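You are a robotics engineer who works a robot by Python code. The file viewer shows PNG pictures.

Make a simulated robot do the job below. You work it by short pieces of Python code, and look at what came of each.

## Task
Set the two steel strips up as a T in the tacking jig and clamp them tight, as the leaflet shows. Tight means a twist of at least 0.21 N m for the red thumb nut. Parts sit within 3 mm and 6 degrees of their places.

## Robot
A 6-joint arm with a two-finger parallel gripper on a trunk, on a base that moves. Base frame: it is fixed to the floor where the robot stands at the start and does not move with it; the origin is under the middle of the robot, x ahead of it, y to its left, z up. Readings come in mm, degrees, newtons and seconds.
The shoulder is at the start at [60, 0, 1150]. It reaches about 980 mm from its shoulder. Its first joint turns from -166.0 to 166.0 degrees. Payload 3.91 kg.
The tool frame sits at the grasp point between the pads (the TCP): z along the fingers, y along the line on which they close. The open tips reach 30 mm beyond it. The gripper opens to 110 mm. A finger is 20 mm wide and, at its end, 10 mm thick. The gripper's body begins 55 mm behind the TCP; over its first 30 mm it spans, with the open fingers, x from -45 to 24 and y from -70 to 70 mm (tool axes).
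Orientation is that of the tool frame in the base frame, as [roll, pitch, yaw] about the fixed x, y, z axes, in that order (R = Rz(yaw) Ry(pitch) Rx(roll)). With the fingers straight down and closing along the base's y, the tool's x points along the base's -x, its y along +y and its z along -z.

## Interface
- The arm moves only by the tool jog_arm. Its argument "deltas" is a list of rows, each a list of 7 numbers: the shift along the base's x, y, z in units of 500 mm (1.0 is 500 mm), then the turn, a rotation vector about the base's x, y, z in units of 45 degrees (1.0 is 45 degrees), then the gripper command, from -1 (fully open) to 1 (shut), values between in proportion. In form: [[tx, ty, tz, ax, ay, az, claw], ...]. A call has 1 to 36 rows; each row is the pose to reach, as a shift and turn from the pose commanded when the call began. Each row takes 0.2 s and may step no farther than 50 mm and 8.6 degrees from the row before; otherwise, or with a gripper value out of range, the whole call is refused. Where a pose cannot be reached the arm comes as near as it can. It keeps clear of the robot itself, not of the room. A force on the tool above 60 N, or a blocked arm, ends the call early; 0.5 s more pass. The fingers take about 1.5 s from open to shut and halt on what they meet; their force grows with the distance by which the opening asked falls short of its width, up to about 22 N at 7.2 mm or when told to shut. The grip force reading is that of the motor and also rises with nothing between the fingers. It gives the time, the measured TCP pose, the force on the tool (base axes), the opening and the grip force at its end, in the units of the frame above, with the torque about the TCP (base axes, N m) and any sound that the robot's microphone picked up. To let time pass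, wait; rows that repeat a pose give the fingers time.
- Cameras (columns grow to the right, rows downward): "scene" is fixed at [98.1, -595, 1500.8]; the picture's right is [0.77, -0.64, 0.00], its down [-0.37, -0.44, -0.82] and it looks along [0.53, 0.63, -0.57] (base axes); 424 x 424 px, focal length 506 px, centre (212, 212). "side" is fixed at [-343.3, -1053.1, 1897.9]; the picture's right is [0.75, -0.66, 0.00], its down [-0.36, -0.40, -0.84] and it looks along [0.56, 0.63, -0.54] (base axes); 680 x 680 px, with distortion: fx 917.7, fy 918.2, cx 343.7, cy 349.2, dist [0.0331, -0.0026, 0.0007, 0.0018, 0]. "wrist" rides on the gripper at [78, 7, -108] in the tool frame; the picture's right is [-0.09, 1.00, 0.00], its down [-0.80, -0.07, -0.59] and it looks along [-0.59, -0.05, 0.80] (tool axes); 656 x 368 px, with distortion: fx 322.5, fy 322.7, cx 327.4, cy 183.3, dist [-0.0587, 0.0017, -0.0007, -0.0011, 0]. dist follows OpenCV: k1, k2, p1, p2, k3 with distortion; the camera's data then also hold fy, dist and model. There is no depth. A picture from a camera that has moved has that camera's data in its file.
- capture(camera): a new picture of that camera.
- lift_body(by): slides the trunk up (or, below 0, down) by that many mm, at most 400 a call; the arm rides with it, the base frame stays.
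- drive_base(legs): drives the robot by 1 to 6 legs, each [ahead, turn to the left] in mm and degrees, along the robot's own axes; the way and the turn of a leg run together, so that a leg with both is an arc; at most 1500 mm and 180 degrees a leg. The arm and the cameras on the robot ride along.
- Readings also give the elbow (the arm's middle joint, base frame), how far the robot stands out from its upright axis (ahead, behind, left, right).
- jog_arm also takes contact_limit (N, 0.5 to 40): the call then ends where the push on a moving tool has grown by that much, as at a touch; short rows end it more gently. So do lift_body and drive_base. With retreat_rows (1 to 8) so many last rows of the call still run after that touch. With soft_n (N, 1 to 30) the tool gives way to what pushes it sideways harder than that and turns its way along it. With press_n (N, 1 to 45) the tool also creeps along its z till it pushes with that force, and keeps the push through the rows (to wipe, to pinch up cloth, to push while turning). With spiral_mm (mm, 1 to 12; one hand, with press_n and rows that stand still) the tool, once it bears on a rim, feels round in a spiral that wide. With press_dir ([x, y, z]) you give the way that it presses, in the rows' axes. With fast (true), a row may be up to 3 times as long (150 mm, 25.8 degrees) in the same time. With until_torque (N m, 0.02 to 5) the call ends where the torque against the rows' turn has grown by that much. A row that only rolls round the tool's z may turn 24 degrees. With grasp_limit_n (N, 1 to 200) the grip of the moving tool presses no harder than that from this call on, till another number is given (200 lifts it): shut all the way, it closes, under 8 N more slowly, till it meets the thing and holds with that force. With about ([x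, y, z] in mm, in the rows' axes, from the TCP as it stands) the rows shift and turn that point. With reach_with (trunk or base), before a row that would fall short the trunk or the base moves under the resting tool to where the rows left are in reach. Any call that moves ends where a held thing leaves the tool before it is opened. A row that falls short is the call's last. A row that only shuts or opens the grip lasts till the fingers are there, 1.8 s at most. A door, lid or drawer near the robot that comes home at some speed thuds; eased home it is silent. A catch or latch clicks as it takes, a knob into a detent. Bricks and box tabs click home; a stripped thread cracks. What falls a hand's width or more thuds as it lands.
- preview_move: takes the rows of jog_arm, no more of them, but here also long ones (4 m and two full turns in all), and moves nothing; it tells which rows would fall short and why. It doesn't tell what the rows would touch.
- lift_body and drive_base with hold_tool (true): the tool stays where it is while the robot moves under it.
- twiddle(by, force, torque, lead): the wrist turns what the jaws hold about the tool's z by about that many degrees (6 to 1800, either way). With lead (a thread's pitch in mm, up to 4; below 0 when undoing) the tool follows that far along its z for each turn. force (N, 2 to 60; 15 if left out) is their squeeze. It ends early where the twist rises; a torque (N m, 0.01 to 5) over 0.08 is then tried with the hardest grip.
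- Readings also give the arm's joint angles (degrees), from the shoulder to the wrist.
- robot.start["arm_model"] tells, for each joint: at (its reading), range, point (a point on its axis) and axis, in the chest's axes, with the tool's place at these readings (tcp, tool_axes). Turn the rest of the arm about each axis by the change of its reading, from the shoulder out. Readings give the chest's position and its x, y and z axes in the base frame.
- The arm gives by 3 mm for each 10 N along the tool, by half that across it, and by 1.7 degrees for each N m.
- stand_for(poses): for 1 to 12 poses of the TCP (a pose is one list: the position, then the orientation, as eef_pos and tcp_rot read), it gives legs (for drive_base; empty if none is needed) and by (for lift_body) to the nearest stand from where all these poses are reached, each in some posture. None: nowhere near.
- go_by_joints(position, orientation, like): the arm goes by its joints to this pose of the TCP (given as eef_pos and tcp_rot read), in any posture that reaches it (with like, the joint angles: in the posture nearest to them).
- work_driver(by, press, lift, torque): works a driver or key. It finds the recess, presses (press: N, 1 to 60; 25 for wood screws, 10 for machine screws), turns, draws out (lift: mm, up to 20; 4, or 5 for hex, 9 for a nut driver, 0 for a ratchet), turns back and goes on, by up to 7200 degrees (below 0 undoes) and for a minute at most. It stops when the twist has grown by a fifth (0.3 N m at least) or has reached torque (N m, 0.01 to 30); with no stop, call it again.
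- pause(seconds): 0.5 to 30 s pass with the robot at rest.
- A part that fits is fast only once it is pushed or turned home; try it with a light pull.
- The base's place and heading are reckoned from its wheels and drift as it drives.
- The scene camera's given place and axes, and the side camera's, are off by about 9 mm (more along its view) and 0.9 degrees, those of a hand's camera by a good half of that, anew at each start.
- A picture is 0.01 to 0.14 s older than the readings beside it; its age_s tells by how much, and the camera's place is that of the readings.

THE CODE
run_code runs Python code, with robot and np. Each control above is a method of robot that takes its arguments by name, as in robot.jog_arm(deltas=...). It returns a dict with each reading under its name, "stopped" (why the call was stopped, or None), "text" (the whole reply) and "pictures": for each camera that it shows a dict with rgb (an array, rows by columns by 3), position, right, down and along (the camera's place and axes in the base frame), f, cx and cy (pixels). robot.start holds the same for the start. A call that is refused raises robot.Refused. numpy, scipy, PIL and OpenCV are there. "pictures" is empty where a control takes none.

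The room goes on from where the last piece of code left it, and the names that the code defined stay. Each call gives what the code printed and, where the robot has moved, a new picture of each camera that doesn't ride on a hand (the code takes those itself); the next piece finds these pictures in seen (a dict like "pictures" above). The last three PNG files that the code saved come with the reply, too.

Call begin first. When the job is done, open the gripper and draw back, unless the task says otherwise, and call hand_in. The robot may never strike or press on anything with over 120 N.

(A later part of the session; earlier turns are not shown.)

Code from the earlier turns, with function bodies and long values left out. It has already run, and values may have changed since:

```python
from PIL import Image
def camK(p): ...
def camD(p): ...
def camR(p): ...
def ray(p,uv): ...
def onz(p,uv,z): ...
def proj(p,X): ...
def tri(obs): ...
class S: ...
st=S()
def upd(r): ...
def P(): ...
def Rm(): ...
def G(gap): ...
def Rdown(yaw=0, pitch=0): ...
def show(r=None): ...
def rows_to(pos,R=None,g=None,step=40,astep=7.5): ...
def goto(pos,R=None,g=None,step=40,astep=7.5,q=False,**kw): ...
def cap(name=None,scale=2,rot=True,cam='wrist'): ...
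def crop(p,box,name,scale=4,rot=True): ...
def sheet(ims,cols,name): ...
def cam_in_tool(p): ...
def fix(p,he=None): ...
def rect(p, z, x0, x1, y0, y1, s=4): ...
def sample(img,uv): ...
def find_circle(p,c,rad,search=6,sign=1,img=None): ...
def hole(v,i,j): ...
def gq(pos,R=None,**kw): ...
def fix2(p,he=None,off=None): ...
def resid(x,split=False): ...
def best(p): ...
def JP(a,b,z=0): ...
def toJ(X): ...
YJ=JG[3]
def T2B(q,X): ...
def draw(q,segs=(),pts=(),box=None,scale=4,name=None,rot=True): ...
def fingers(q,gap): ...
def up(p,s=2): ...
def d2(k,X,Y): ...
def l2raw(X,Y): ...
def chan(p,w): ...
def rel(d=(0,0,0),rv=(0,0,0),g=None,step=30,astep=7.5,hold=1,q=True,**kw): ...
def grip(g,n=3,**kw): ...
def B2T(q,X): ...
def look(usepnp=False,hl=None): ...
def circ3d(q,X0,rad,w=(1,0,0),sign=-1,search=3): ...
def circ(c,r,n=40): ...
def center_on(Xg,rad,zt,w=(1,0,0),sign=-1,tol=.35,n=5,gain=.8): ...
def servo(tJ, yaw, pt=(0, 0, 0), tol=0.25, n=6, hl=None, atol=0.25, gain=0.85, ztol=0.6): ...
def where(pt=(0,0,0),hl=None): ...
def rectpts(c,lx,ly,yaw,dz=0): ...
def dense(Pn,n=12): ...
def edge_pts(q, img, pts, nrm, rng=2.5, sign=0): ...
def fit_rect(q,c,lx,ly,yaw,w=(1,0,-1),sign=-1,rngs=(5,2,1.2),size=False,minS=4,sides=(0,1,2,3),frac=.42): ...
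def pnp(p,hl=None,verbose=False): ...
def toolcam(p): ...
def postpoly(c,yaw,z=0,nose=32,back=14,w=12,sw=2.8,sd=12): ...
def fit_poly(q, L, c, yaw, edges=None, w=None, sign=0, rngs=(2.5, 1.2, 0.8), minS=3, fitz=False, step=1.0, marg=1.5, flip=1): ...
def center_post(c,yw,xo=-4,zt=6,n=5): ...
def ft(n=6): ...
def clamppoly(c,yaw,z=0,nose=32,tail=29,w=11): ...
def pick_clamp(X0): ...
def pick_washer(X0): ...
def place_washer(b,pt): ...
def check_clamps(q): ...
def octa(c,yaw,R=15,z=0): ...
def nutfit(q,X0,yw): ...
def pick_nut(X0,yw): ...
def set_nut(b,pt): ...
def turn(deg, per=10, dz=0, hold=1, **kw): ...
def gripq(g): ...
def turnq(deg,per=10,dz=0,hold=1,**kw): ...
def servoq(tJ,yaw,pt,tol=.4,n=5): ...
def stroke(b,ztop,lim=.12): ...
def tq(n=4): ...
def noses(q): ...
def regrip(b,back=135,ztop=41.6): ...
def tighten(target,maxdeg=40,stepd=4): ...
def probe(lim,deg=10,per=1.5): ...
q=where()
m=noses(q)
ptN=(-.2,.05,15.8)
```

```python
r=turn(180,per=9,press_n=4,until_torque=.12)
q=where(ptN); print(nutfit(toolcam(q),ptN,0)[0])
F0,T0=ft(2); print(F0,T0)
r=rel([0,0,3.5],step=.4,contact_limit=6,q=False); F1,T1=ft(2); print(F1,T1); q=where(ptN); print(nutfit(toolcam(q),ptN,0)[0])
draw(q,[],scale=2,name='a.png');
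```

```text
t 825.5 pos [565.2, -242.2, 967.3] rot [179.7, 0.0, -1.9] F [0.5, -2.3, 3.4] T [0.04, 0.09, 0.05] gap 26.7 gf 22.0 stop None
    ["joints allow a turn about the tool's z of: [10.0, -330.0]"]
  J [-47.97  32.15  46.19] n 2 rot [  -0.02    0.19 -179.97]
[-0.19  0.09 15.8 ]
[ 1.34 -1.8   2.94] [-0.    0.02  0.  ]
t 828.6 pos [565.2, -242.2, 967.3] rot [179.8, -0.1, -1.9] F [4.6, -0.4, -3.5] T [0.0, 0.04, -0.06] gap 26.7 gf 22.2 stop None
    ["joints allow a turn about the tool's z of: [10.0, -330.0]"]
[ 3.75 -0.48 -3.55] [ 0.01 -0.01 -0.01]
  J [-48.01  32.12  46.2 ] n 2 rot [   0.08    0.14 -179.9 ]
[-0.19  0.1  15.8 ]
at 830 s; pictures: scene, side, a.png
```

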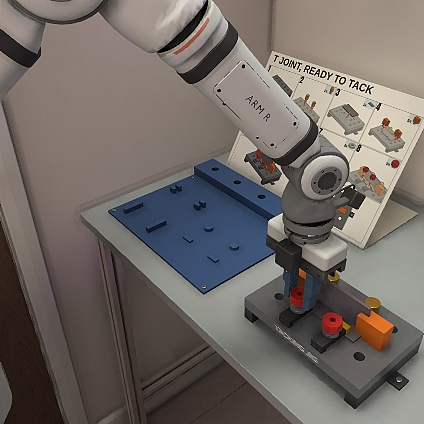

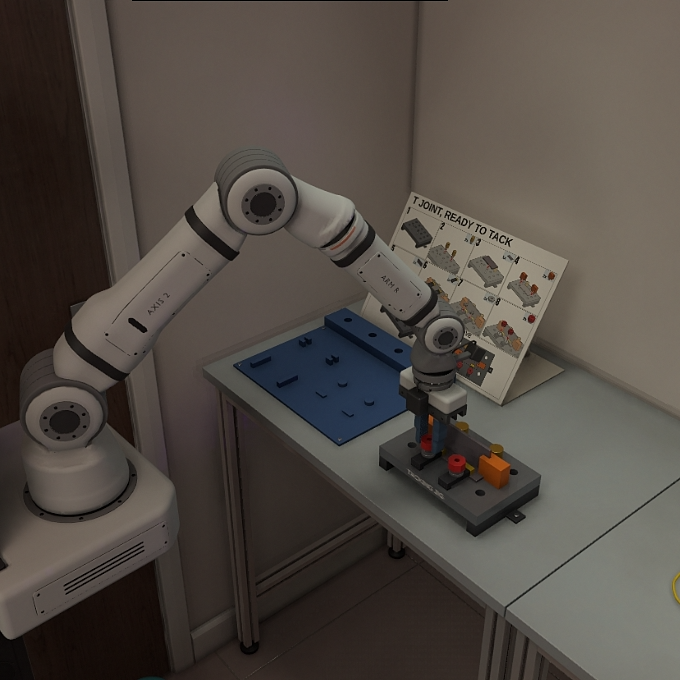

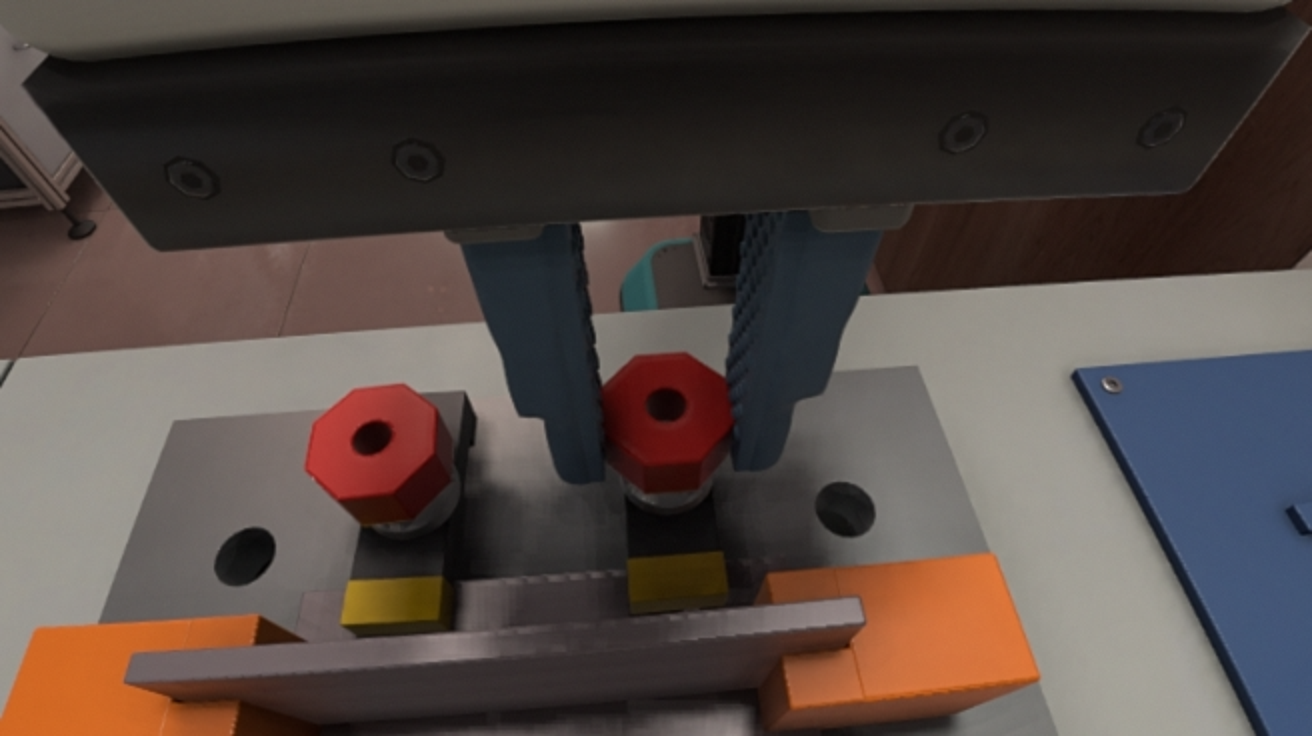

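```python
rel([0,0,-1.8],hold=2)
zt=46.1
for i in range(10):
    r=stroke(32,zt); zt=max(zt-.62,41.6)
    if r['stopped']: break
q=where((0,0,15.3)); noses(q); draw(q,[],scale=2,name='a.png'); print(r['text'])
```

```text
start [-48.28  31.74  61.66] nut [-48.05  32.01  46.1 ] 0.4 gap 26.9 | end [-47.81  32.14  60.67] yaw -2.0 F [-0.4, -0.1, 0.8] T [0.03, 0.0, 0.03] None []
start [-48.33  32.    60.61] nut [-47.97  31.99  45.48] -0.0 gap 27.0 | end [-47.81  31.97  59.68] yaw -1.9 F [2.0, 1.1, 0.0] T [0.03, 0.01, 0.02] None []
start [-48.19  32.15  59.63] nut [-48.05  32.05  44.86] -0.6 gap 27.0 | end [-47.6   31.97  59.02] yaw -2.0 F [2.1, -2.2, 0.0] T [-0.02, -0.01, 0.05] None []
start [-48.03  31.99  59.41] nut [-47.91  31.98  44.24] -0.4 gap 27.1 | end [-48.01  31.91  59.53] yaw -1.8 F [1.4, -1.2, 2.3] T [0.02, 0.04, 0.07] None []
start [-47.8   31.66  58.83] nut [-48.1   31.94  43.62] -0.1 gap 27.0 | end [-48.19  31.94  57.97] yaw -2.1 F [3.3, 1.5, 0.3] T [-0.01, 0.02, -0.03] None []
start [-48.05  31.91  58.62] nut [-48.05  32.    43.  ] -0.7 gap 26.9 | end [-48.09  31.83  57.87] yaw -2.2 F [1.9, 2.4, 0.6] T [0.03, 0.02, 0.0] None []
start [-48.6   32.23  57.99] nut [-48.05  32.02  42.38] -0.9 gap 27.0 | end [-47.51  32.04  57.17] yaw 28.6 F [-0.4, 0.4, 0.4] T [-0.02, 0.02, -0.05] stopped in row 18: the torque grew by the amount asked; the commanded pose is now the measured one []
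  J [-47.58  32.17  41.87] n 2 rot [  0.16   0.75 149.41]
nose [-21.23  32.41  15.  ] yaw -0.2 by pos 0.9 {1: 0.04, 2: 0.01, 3: 0.11}
nose [-20.96 -32.88  15.  ] yaw -1.4 by pos -1.9 {1: -0.09, 2: -0.0, 3: -0.07}
clock: 912.5
eef_pos: [567.3, -241.1, 962.8]
tcp_rot: [-179.4, 0.0, 28.6]
contact_force: [-0.4, 0.4, 0.4]
ft_torque: [-0.02, 0.02, -0.05]
finger_gap: 27.0
finger_force: 22.2
joint angles: [25.6, 41.5, 0.0, 98.0, 0.6, 40.8, 125.2]
elbow: [325.8, -128.1, 1423.0]
joints allow a turn about the tool's z of: [40.0, -290.0]
trunk travel left (down, up): [-575.0, 35.0]
robot x, y, heading: [5.8, 0.8, 0.1]
stands out: [665.0, 260.0, 263.0, 303.0]
chest position: [-0.1, 0.1, 1151.0]
chest axes: [[1.0, 0.0, -0.0003], [0.0, 1.0, 0.0], [0.0003, 0.0, 1.0]]
stopped in row 18: the torque grew by the amount asked; the commanded pose is now the measured one
at 912 s; pictures: scene, side, a.png
```

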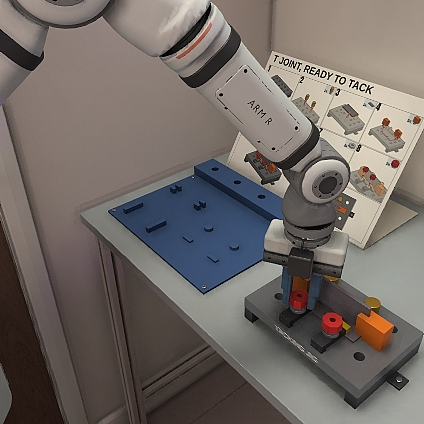

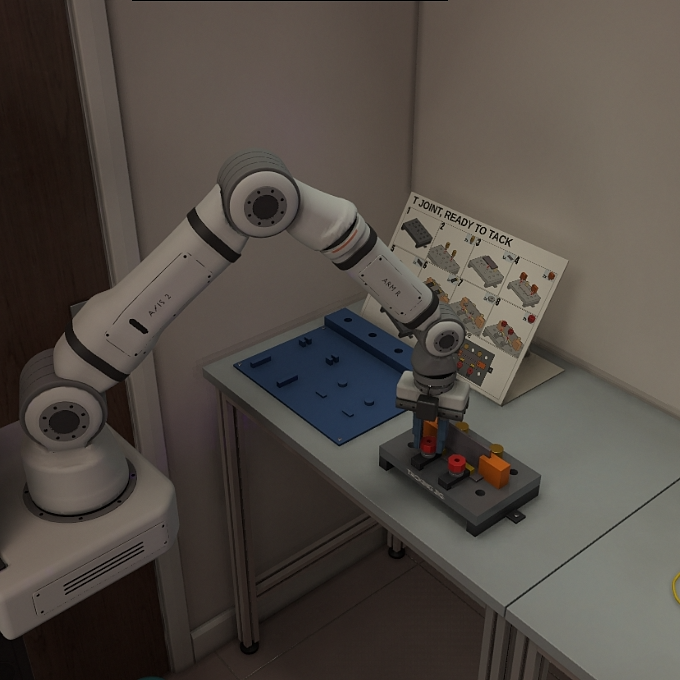

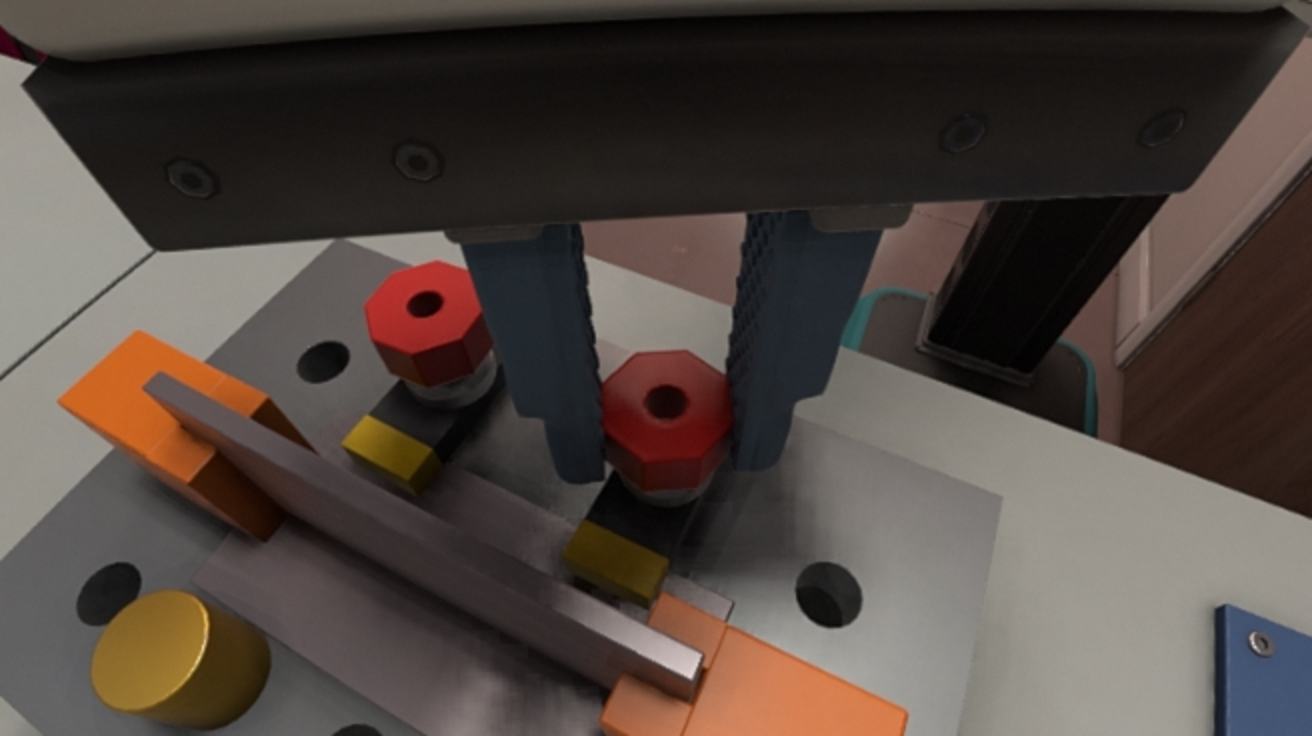

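```python
regrip(32,135)
r=probe(.22,deg=60,per=2)
r=probe(.29,deg=45,per=1.5)
q=where((0,0,15.3)); noses(q); print(nutfit(toolcam(q),(0,0,15.3),0))
```

```text
regrip [-48.13  32.06  57.55] -13.9 4.33701377651895
t 918.9 pos [566.4, -241.3, 962.1] rot [179.9, 0.0, 164.0] F [-0.7, -1.2, -0.2] T [-0.01, 0.02, -0.04] gap 26.9 gf 22.4 stop None
    ['mean force: [-0.19, -1.51, 0.42]']
limit 0.22 base -0.002 turned 46.8 T -0.13 gap 27.2 stopped in row 25: the torque grew by the amount asked; the commanded pose is now the measured one []
limit 0.29 base -0.018 turned 25.2 T -0.15 gap 27.0 stopped in row 19: the torque grew by the amount asked; the commanded pose is now the measured one []
  J [-48.08  32.21  41.03] n 3 rot [ 0.22  0.14 85.99]
nose [-20.82  32.79  15.  ] yaw 2.1 by pos 1.7 {1: -0.48, 2: 0.04, 3: -0.0}
nose [-22.03 -31.86  15.  ] yaw 4.5 by pos 0.3 {1: -0.05, 2: -0.02}
(array([-0.78, -0.05, 15.3 ]), array([-0.95, -0.46, 15.3 ]), np.float64(-3.3673423622877094), np.float64(0.9059074786511031), np.float64(4.235318586492034))
at 939 s; pictures: scene, side
```

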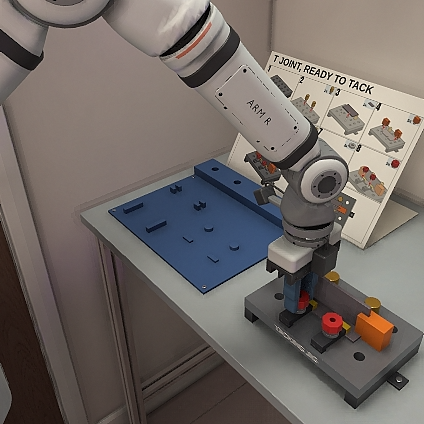

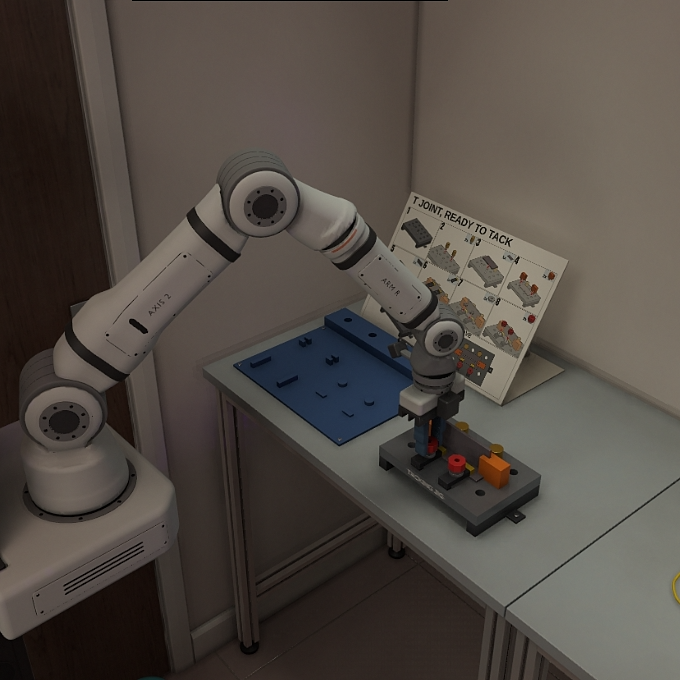

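```python
r=probe(.25,deg=5,per=.4)
gripq(G(42)); rel([0,0,22],step=5,contact_limit=4); rel([0,0,55],step=20)
FV=[]
for pos,yaw,pit in [((-25,0,135),0,-8),((-20,0,140),-170,-15),((-20,-20,135),90,-10)]:
    gq(JP(*pos),Rdown(YJ+yaw,pit),g=-1); upd(robot.pause(seconds=1)); FV.append(where())
def box3(c,lx,ly,yaw): return dense(rectpts(c,lx,ly,yaw))
ims=[]
for q in FV:
    m=[box3(JP(0,0,5),56,120,YJ),box3(JP(0,0,55),5,120,YJ)]+[postpoly(JP(0,80*s,39.5),YJ+90*s) for s in(1,-1)]+[circ(JP(40,b,25),12) for b in(40,-40)]+[circ(JP(-48,b,41.5),4.3) for b in(32,-32)]+[clamppoly(JP(-48,b,15),YJ,nose=32,tail=30) for b in(32,-32)]
    ims.append(draw(q,m,box=(130,0,530,260),scale=3))
    noses(q)
for n,im in zip('abc',ims): Image.fromarray(im).save(n+'.png')
```

```text
limit 0.25 base -0.008 turned 0.7 T -0.02 gap 27.0 stopped in row 4: the torque grew by the amount asked; the commanded pose is now the measured one []
  J [-23.4   -0.06 135.9 ] n 5 rot [ 0.05  7.99 -0.09]
  J [-21.66   0.33 139.46] n 5 rot [-21.83   1.63 168.46]
  J [-22.19  -7.53 138.16] n 4 rot [  19.37    1.56 -156.36]
nose [-21.03  31.75  15.  ] yaw -2.1 by pos -0.5 {1: 0.14, 2: 0.06, 3: 0.12}
nose [-20.78 -32.76  15.  ] yaw 0.7 by pos -1.6 {1: 0.06, 2: 0.01, 3: 0.1}
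nose [-21.24  31.8   15.  ] yaw -1.0 by pos -0.4 {1: 0.25, 2: 0.01, 3: 0.11}
nose [-21.07 -32.73  15.  ] yaw -1.5 by pos -1.6 {1: -0.09, 2: 0.01, 3: -0.09}
nose [-21.36  31.49  15.  ] yaw -0.9 by pos -1.1 {1: 0.23, 2: -0.01, 3: 0.17}
nose [-21.02 -32.98  15.  ] yaw -1.4 by pos -2.1 {1: -0.03, 2: 0.01, 3: -0.02}
at 962 s; pictures: scene, side, a.png, b.png, c.png
```

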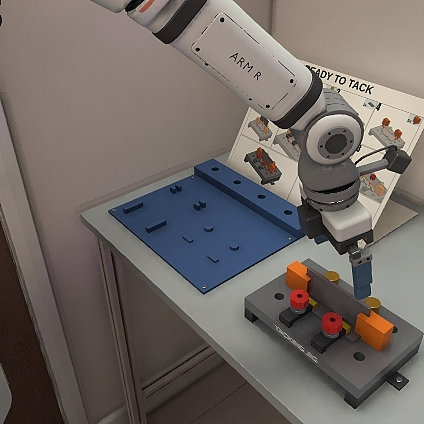

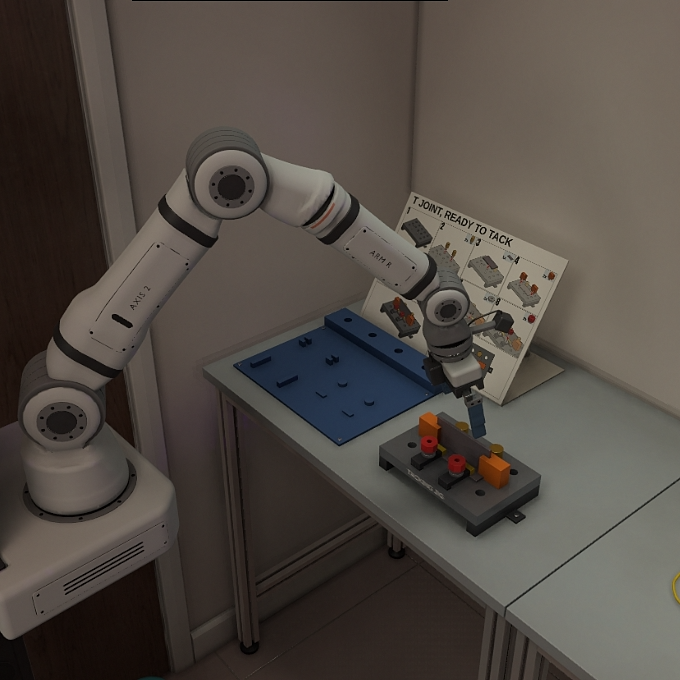

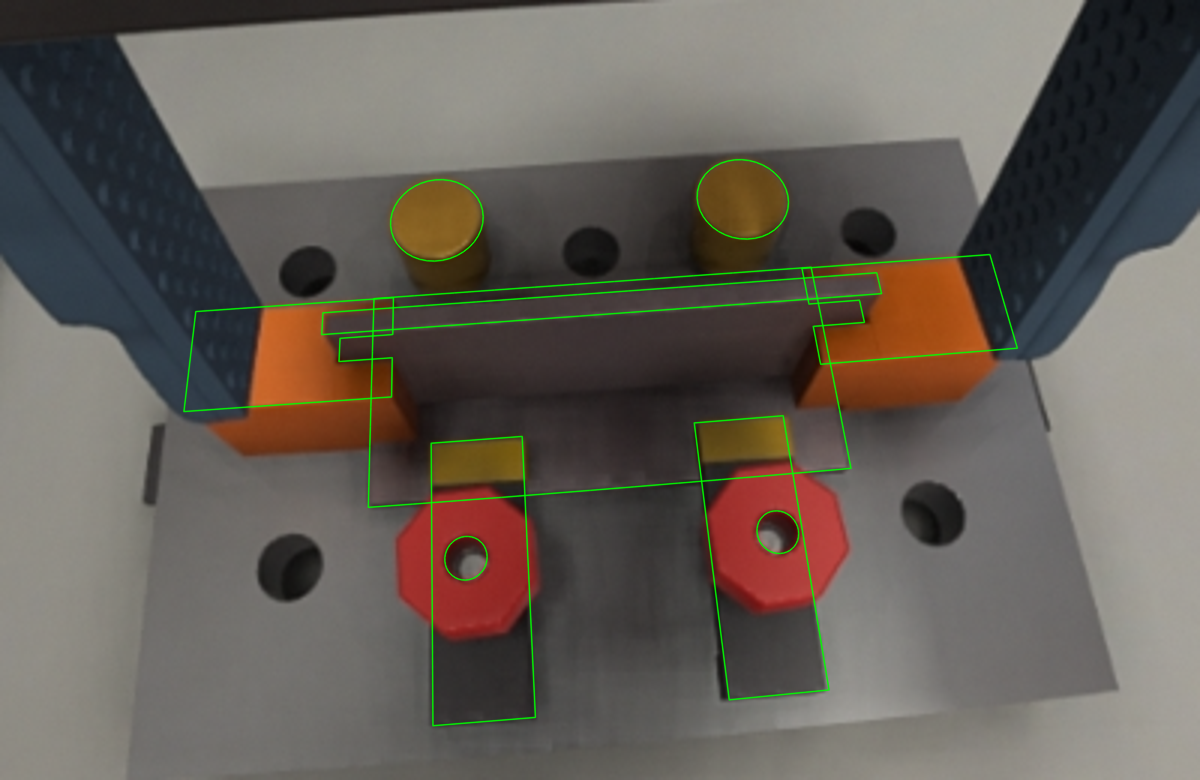

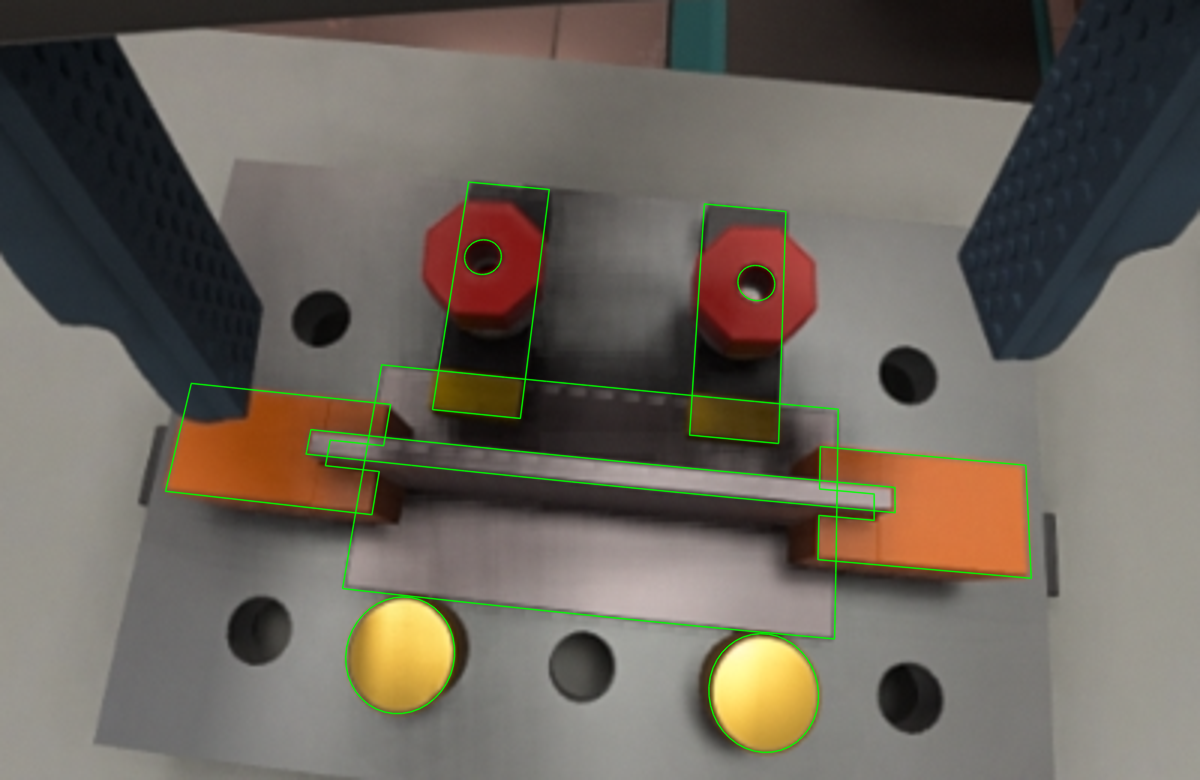

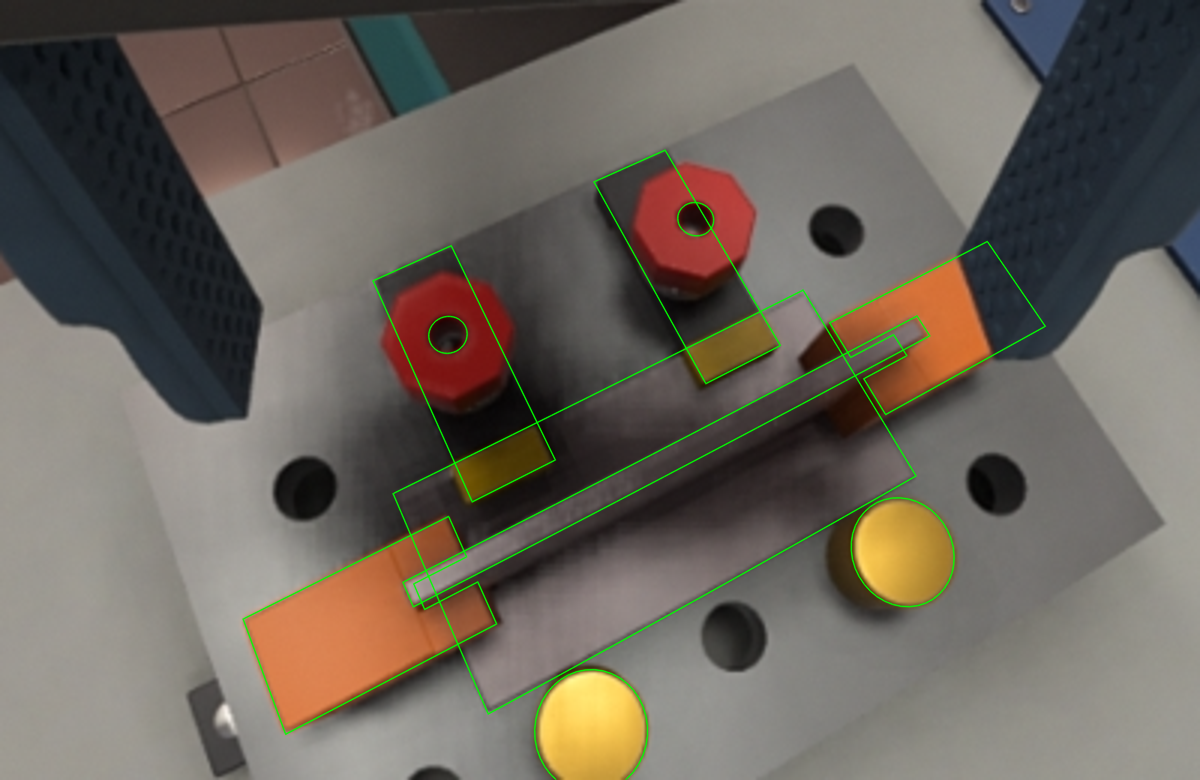

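```python
rel([-30,0,90],step=20,q=False)
rel([0,0,0],[0,0,100],q=False)
gq([470,-200,1170],Rdown(0),g=-1)
upd(robot.pause(seconds=2)); show()
s=robot.capture(camera='scene')['pictures']['scene']['rgb']
Image.fromarray(s[240:424,230:424]).resize((1164,1104),Image.BICUBIC).save('a.png')
```

```text
t 963.3 pos [561.7, -282.7, 1132.5] rot [-178.4, -13.7, -24.8] F [-1.4, -0.2, -1.4] T [-0.01, 0.0, -0.01] gap 109.7 gf 0.1 stop None
    ["joints allow a turn about the tool's z of: [0.0, -340.0]"]
t 966.4 pos [560.9, -281.9, 1133.7] rot [-178.6, -13.4, 75.3] F [0.0, -0.3, -0.6] T [-0.02, 0.0, -0.04] gap 109.7 gf 0.0 stop None
    ["joints allow a turn about the tool's z of: [100.0, -230.0]"]
t 972.3 pos [471.2, -199.4, 1170.5] rot [-179.6, -0.2, 179.9] F [0.1, 0.8, 0.3] T [-0.01, 0.01, 0.02] gap 109.7 gf 0.0 stop None
    ['mean force: [0.05, -0.01, -0.03]']
at 972 s; pictures: scene, side, a.png
```

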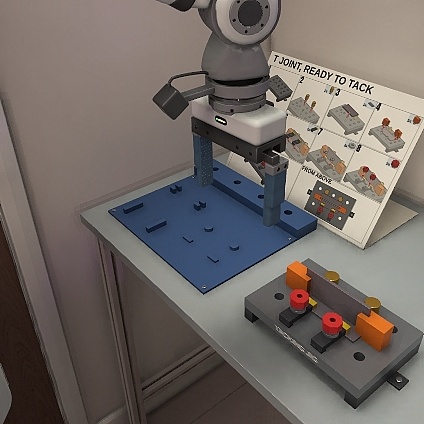

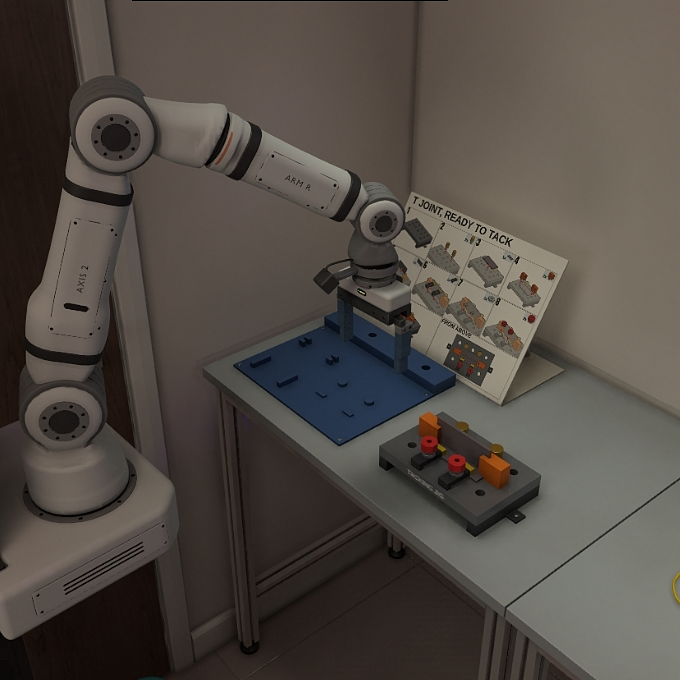

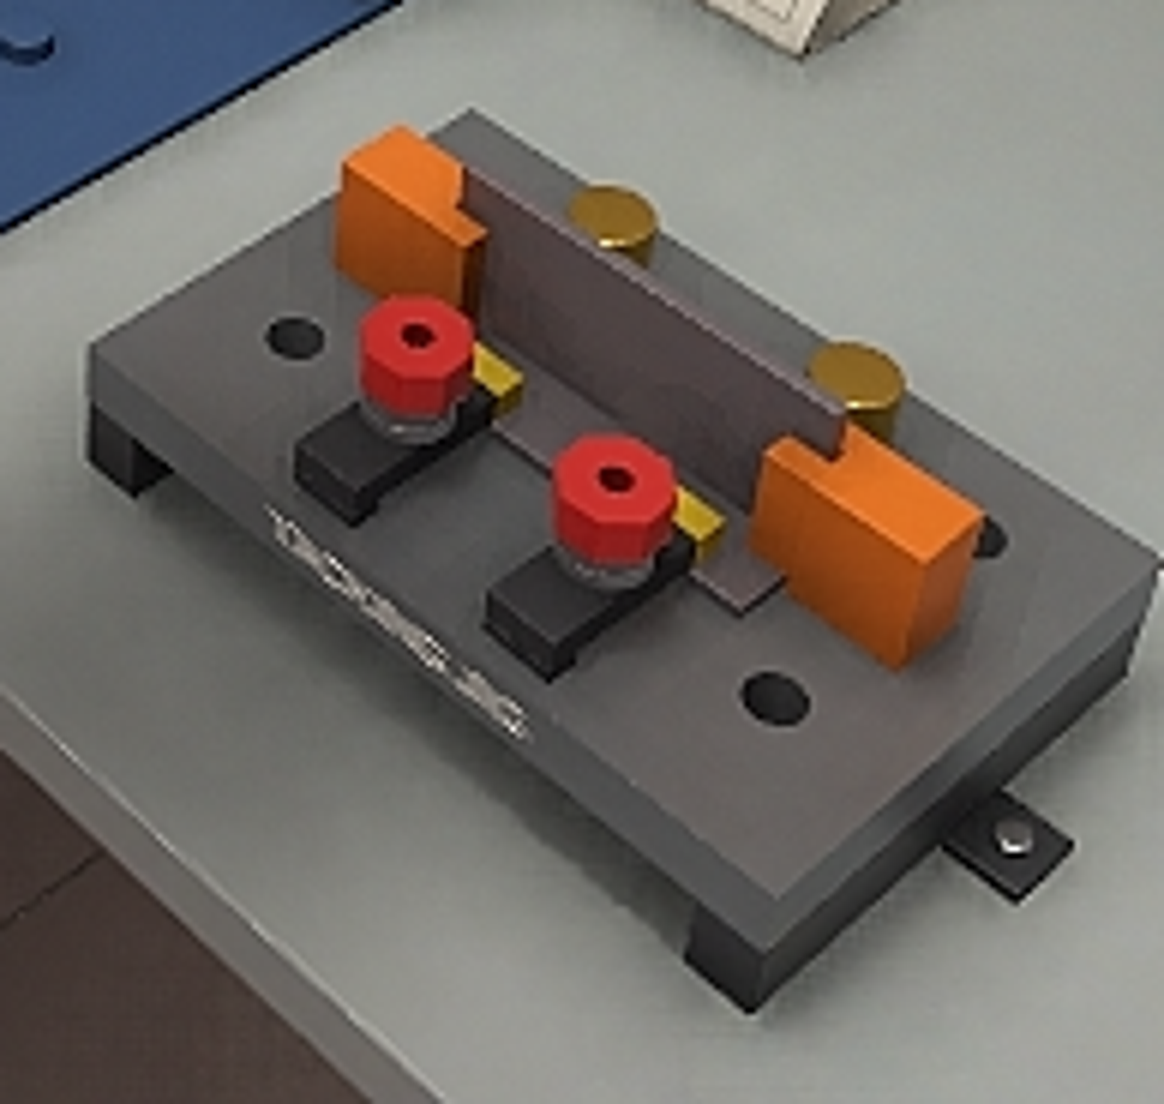

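Request:
hand_in()

```text
Handed in.
```

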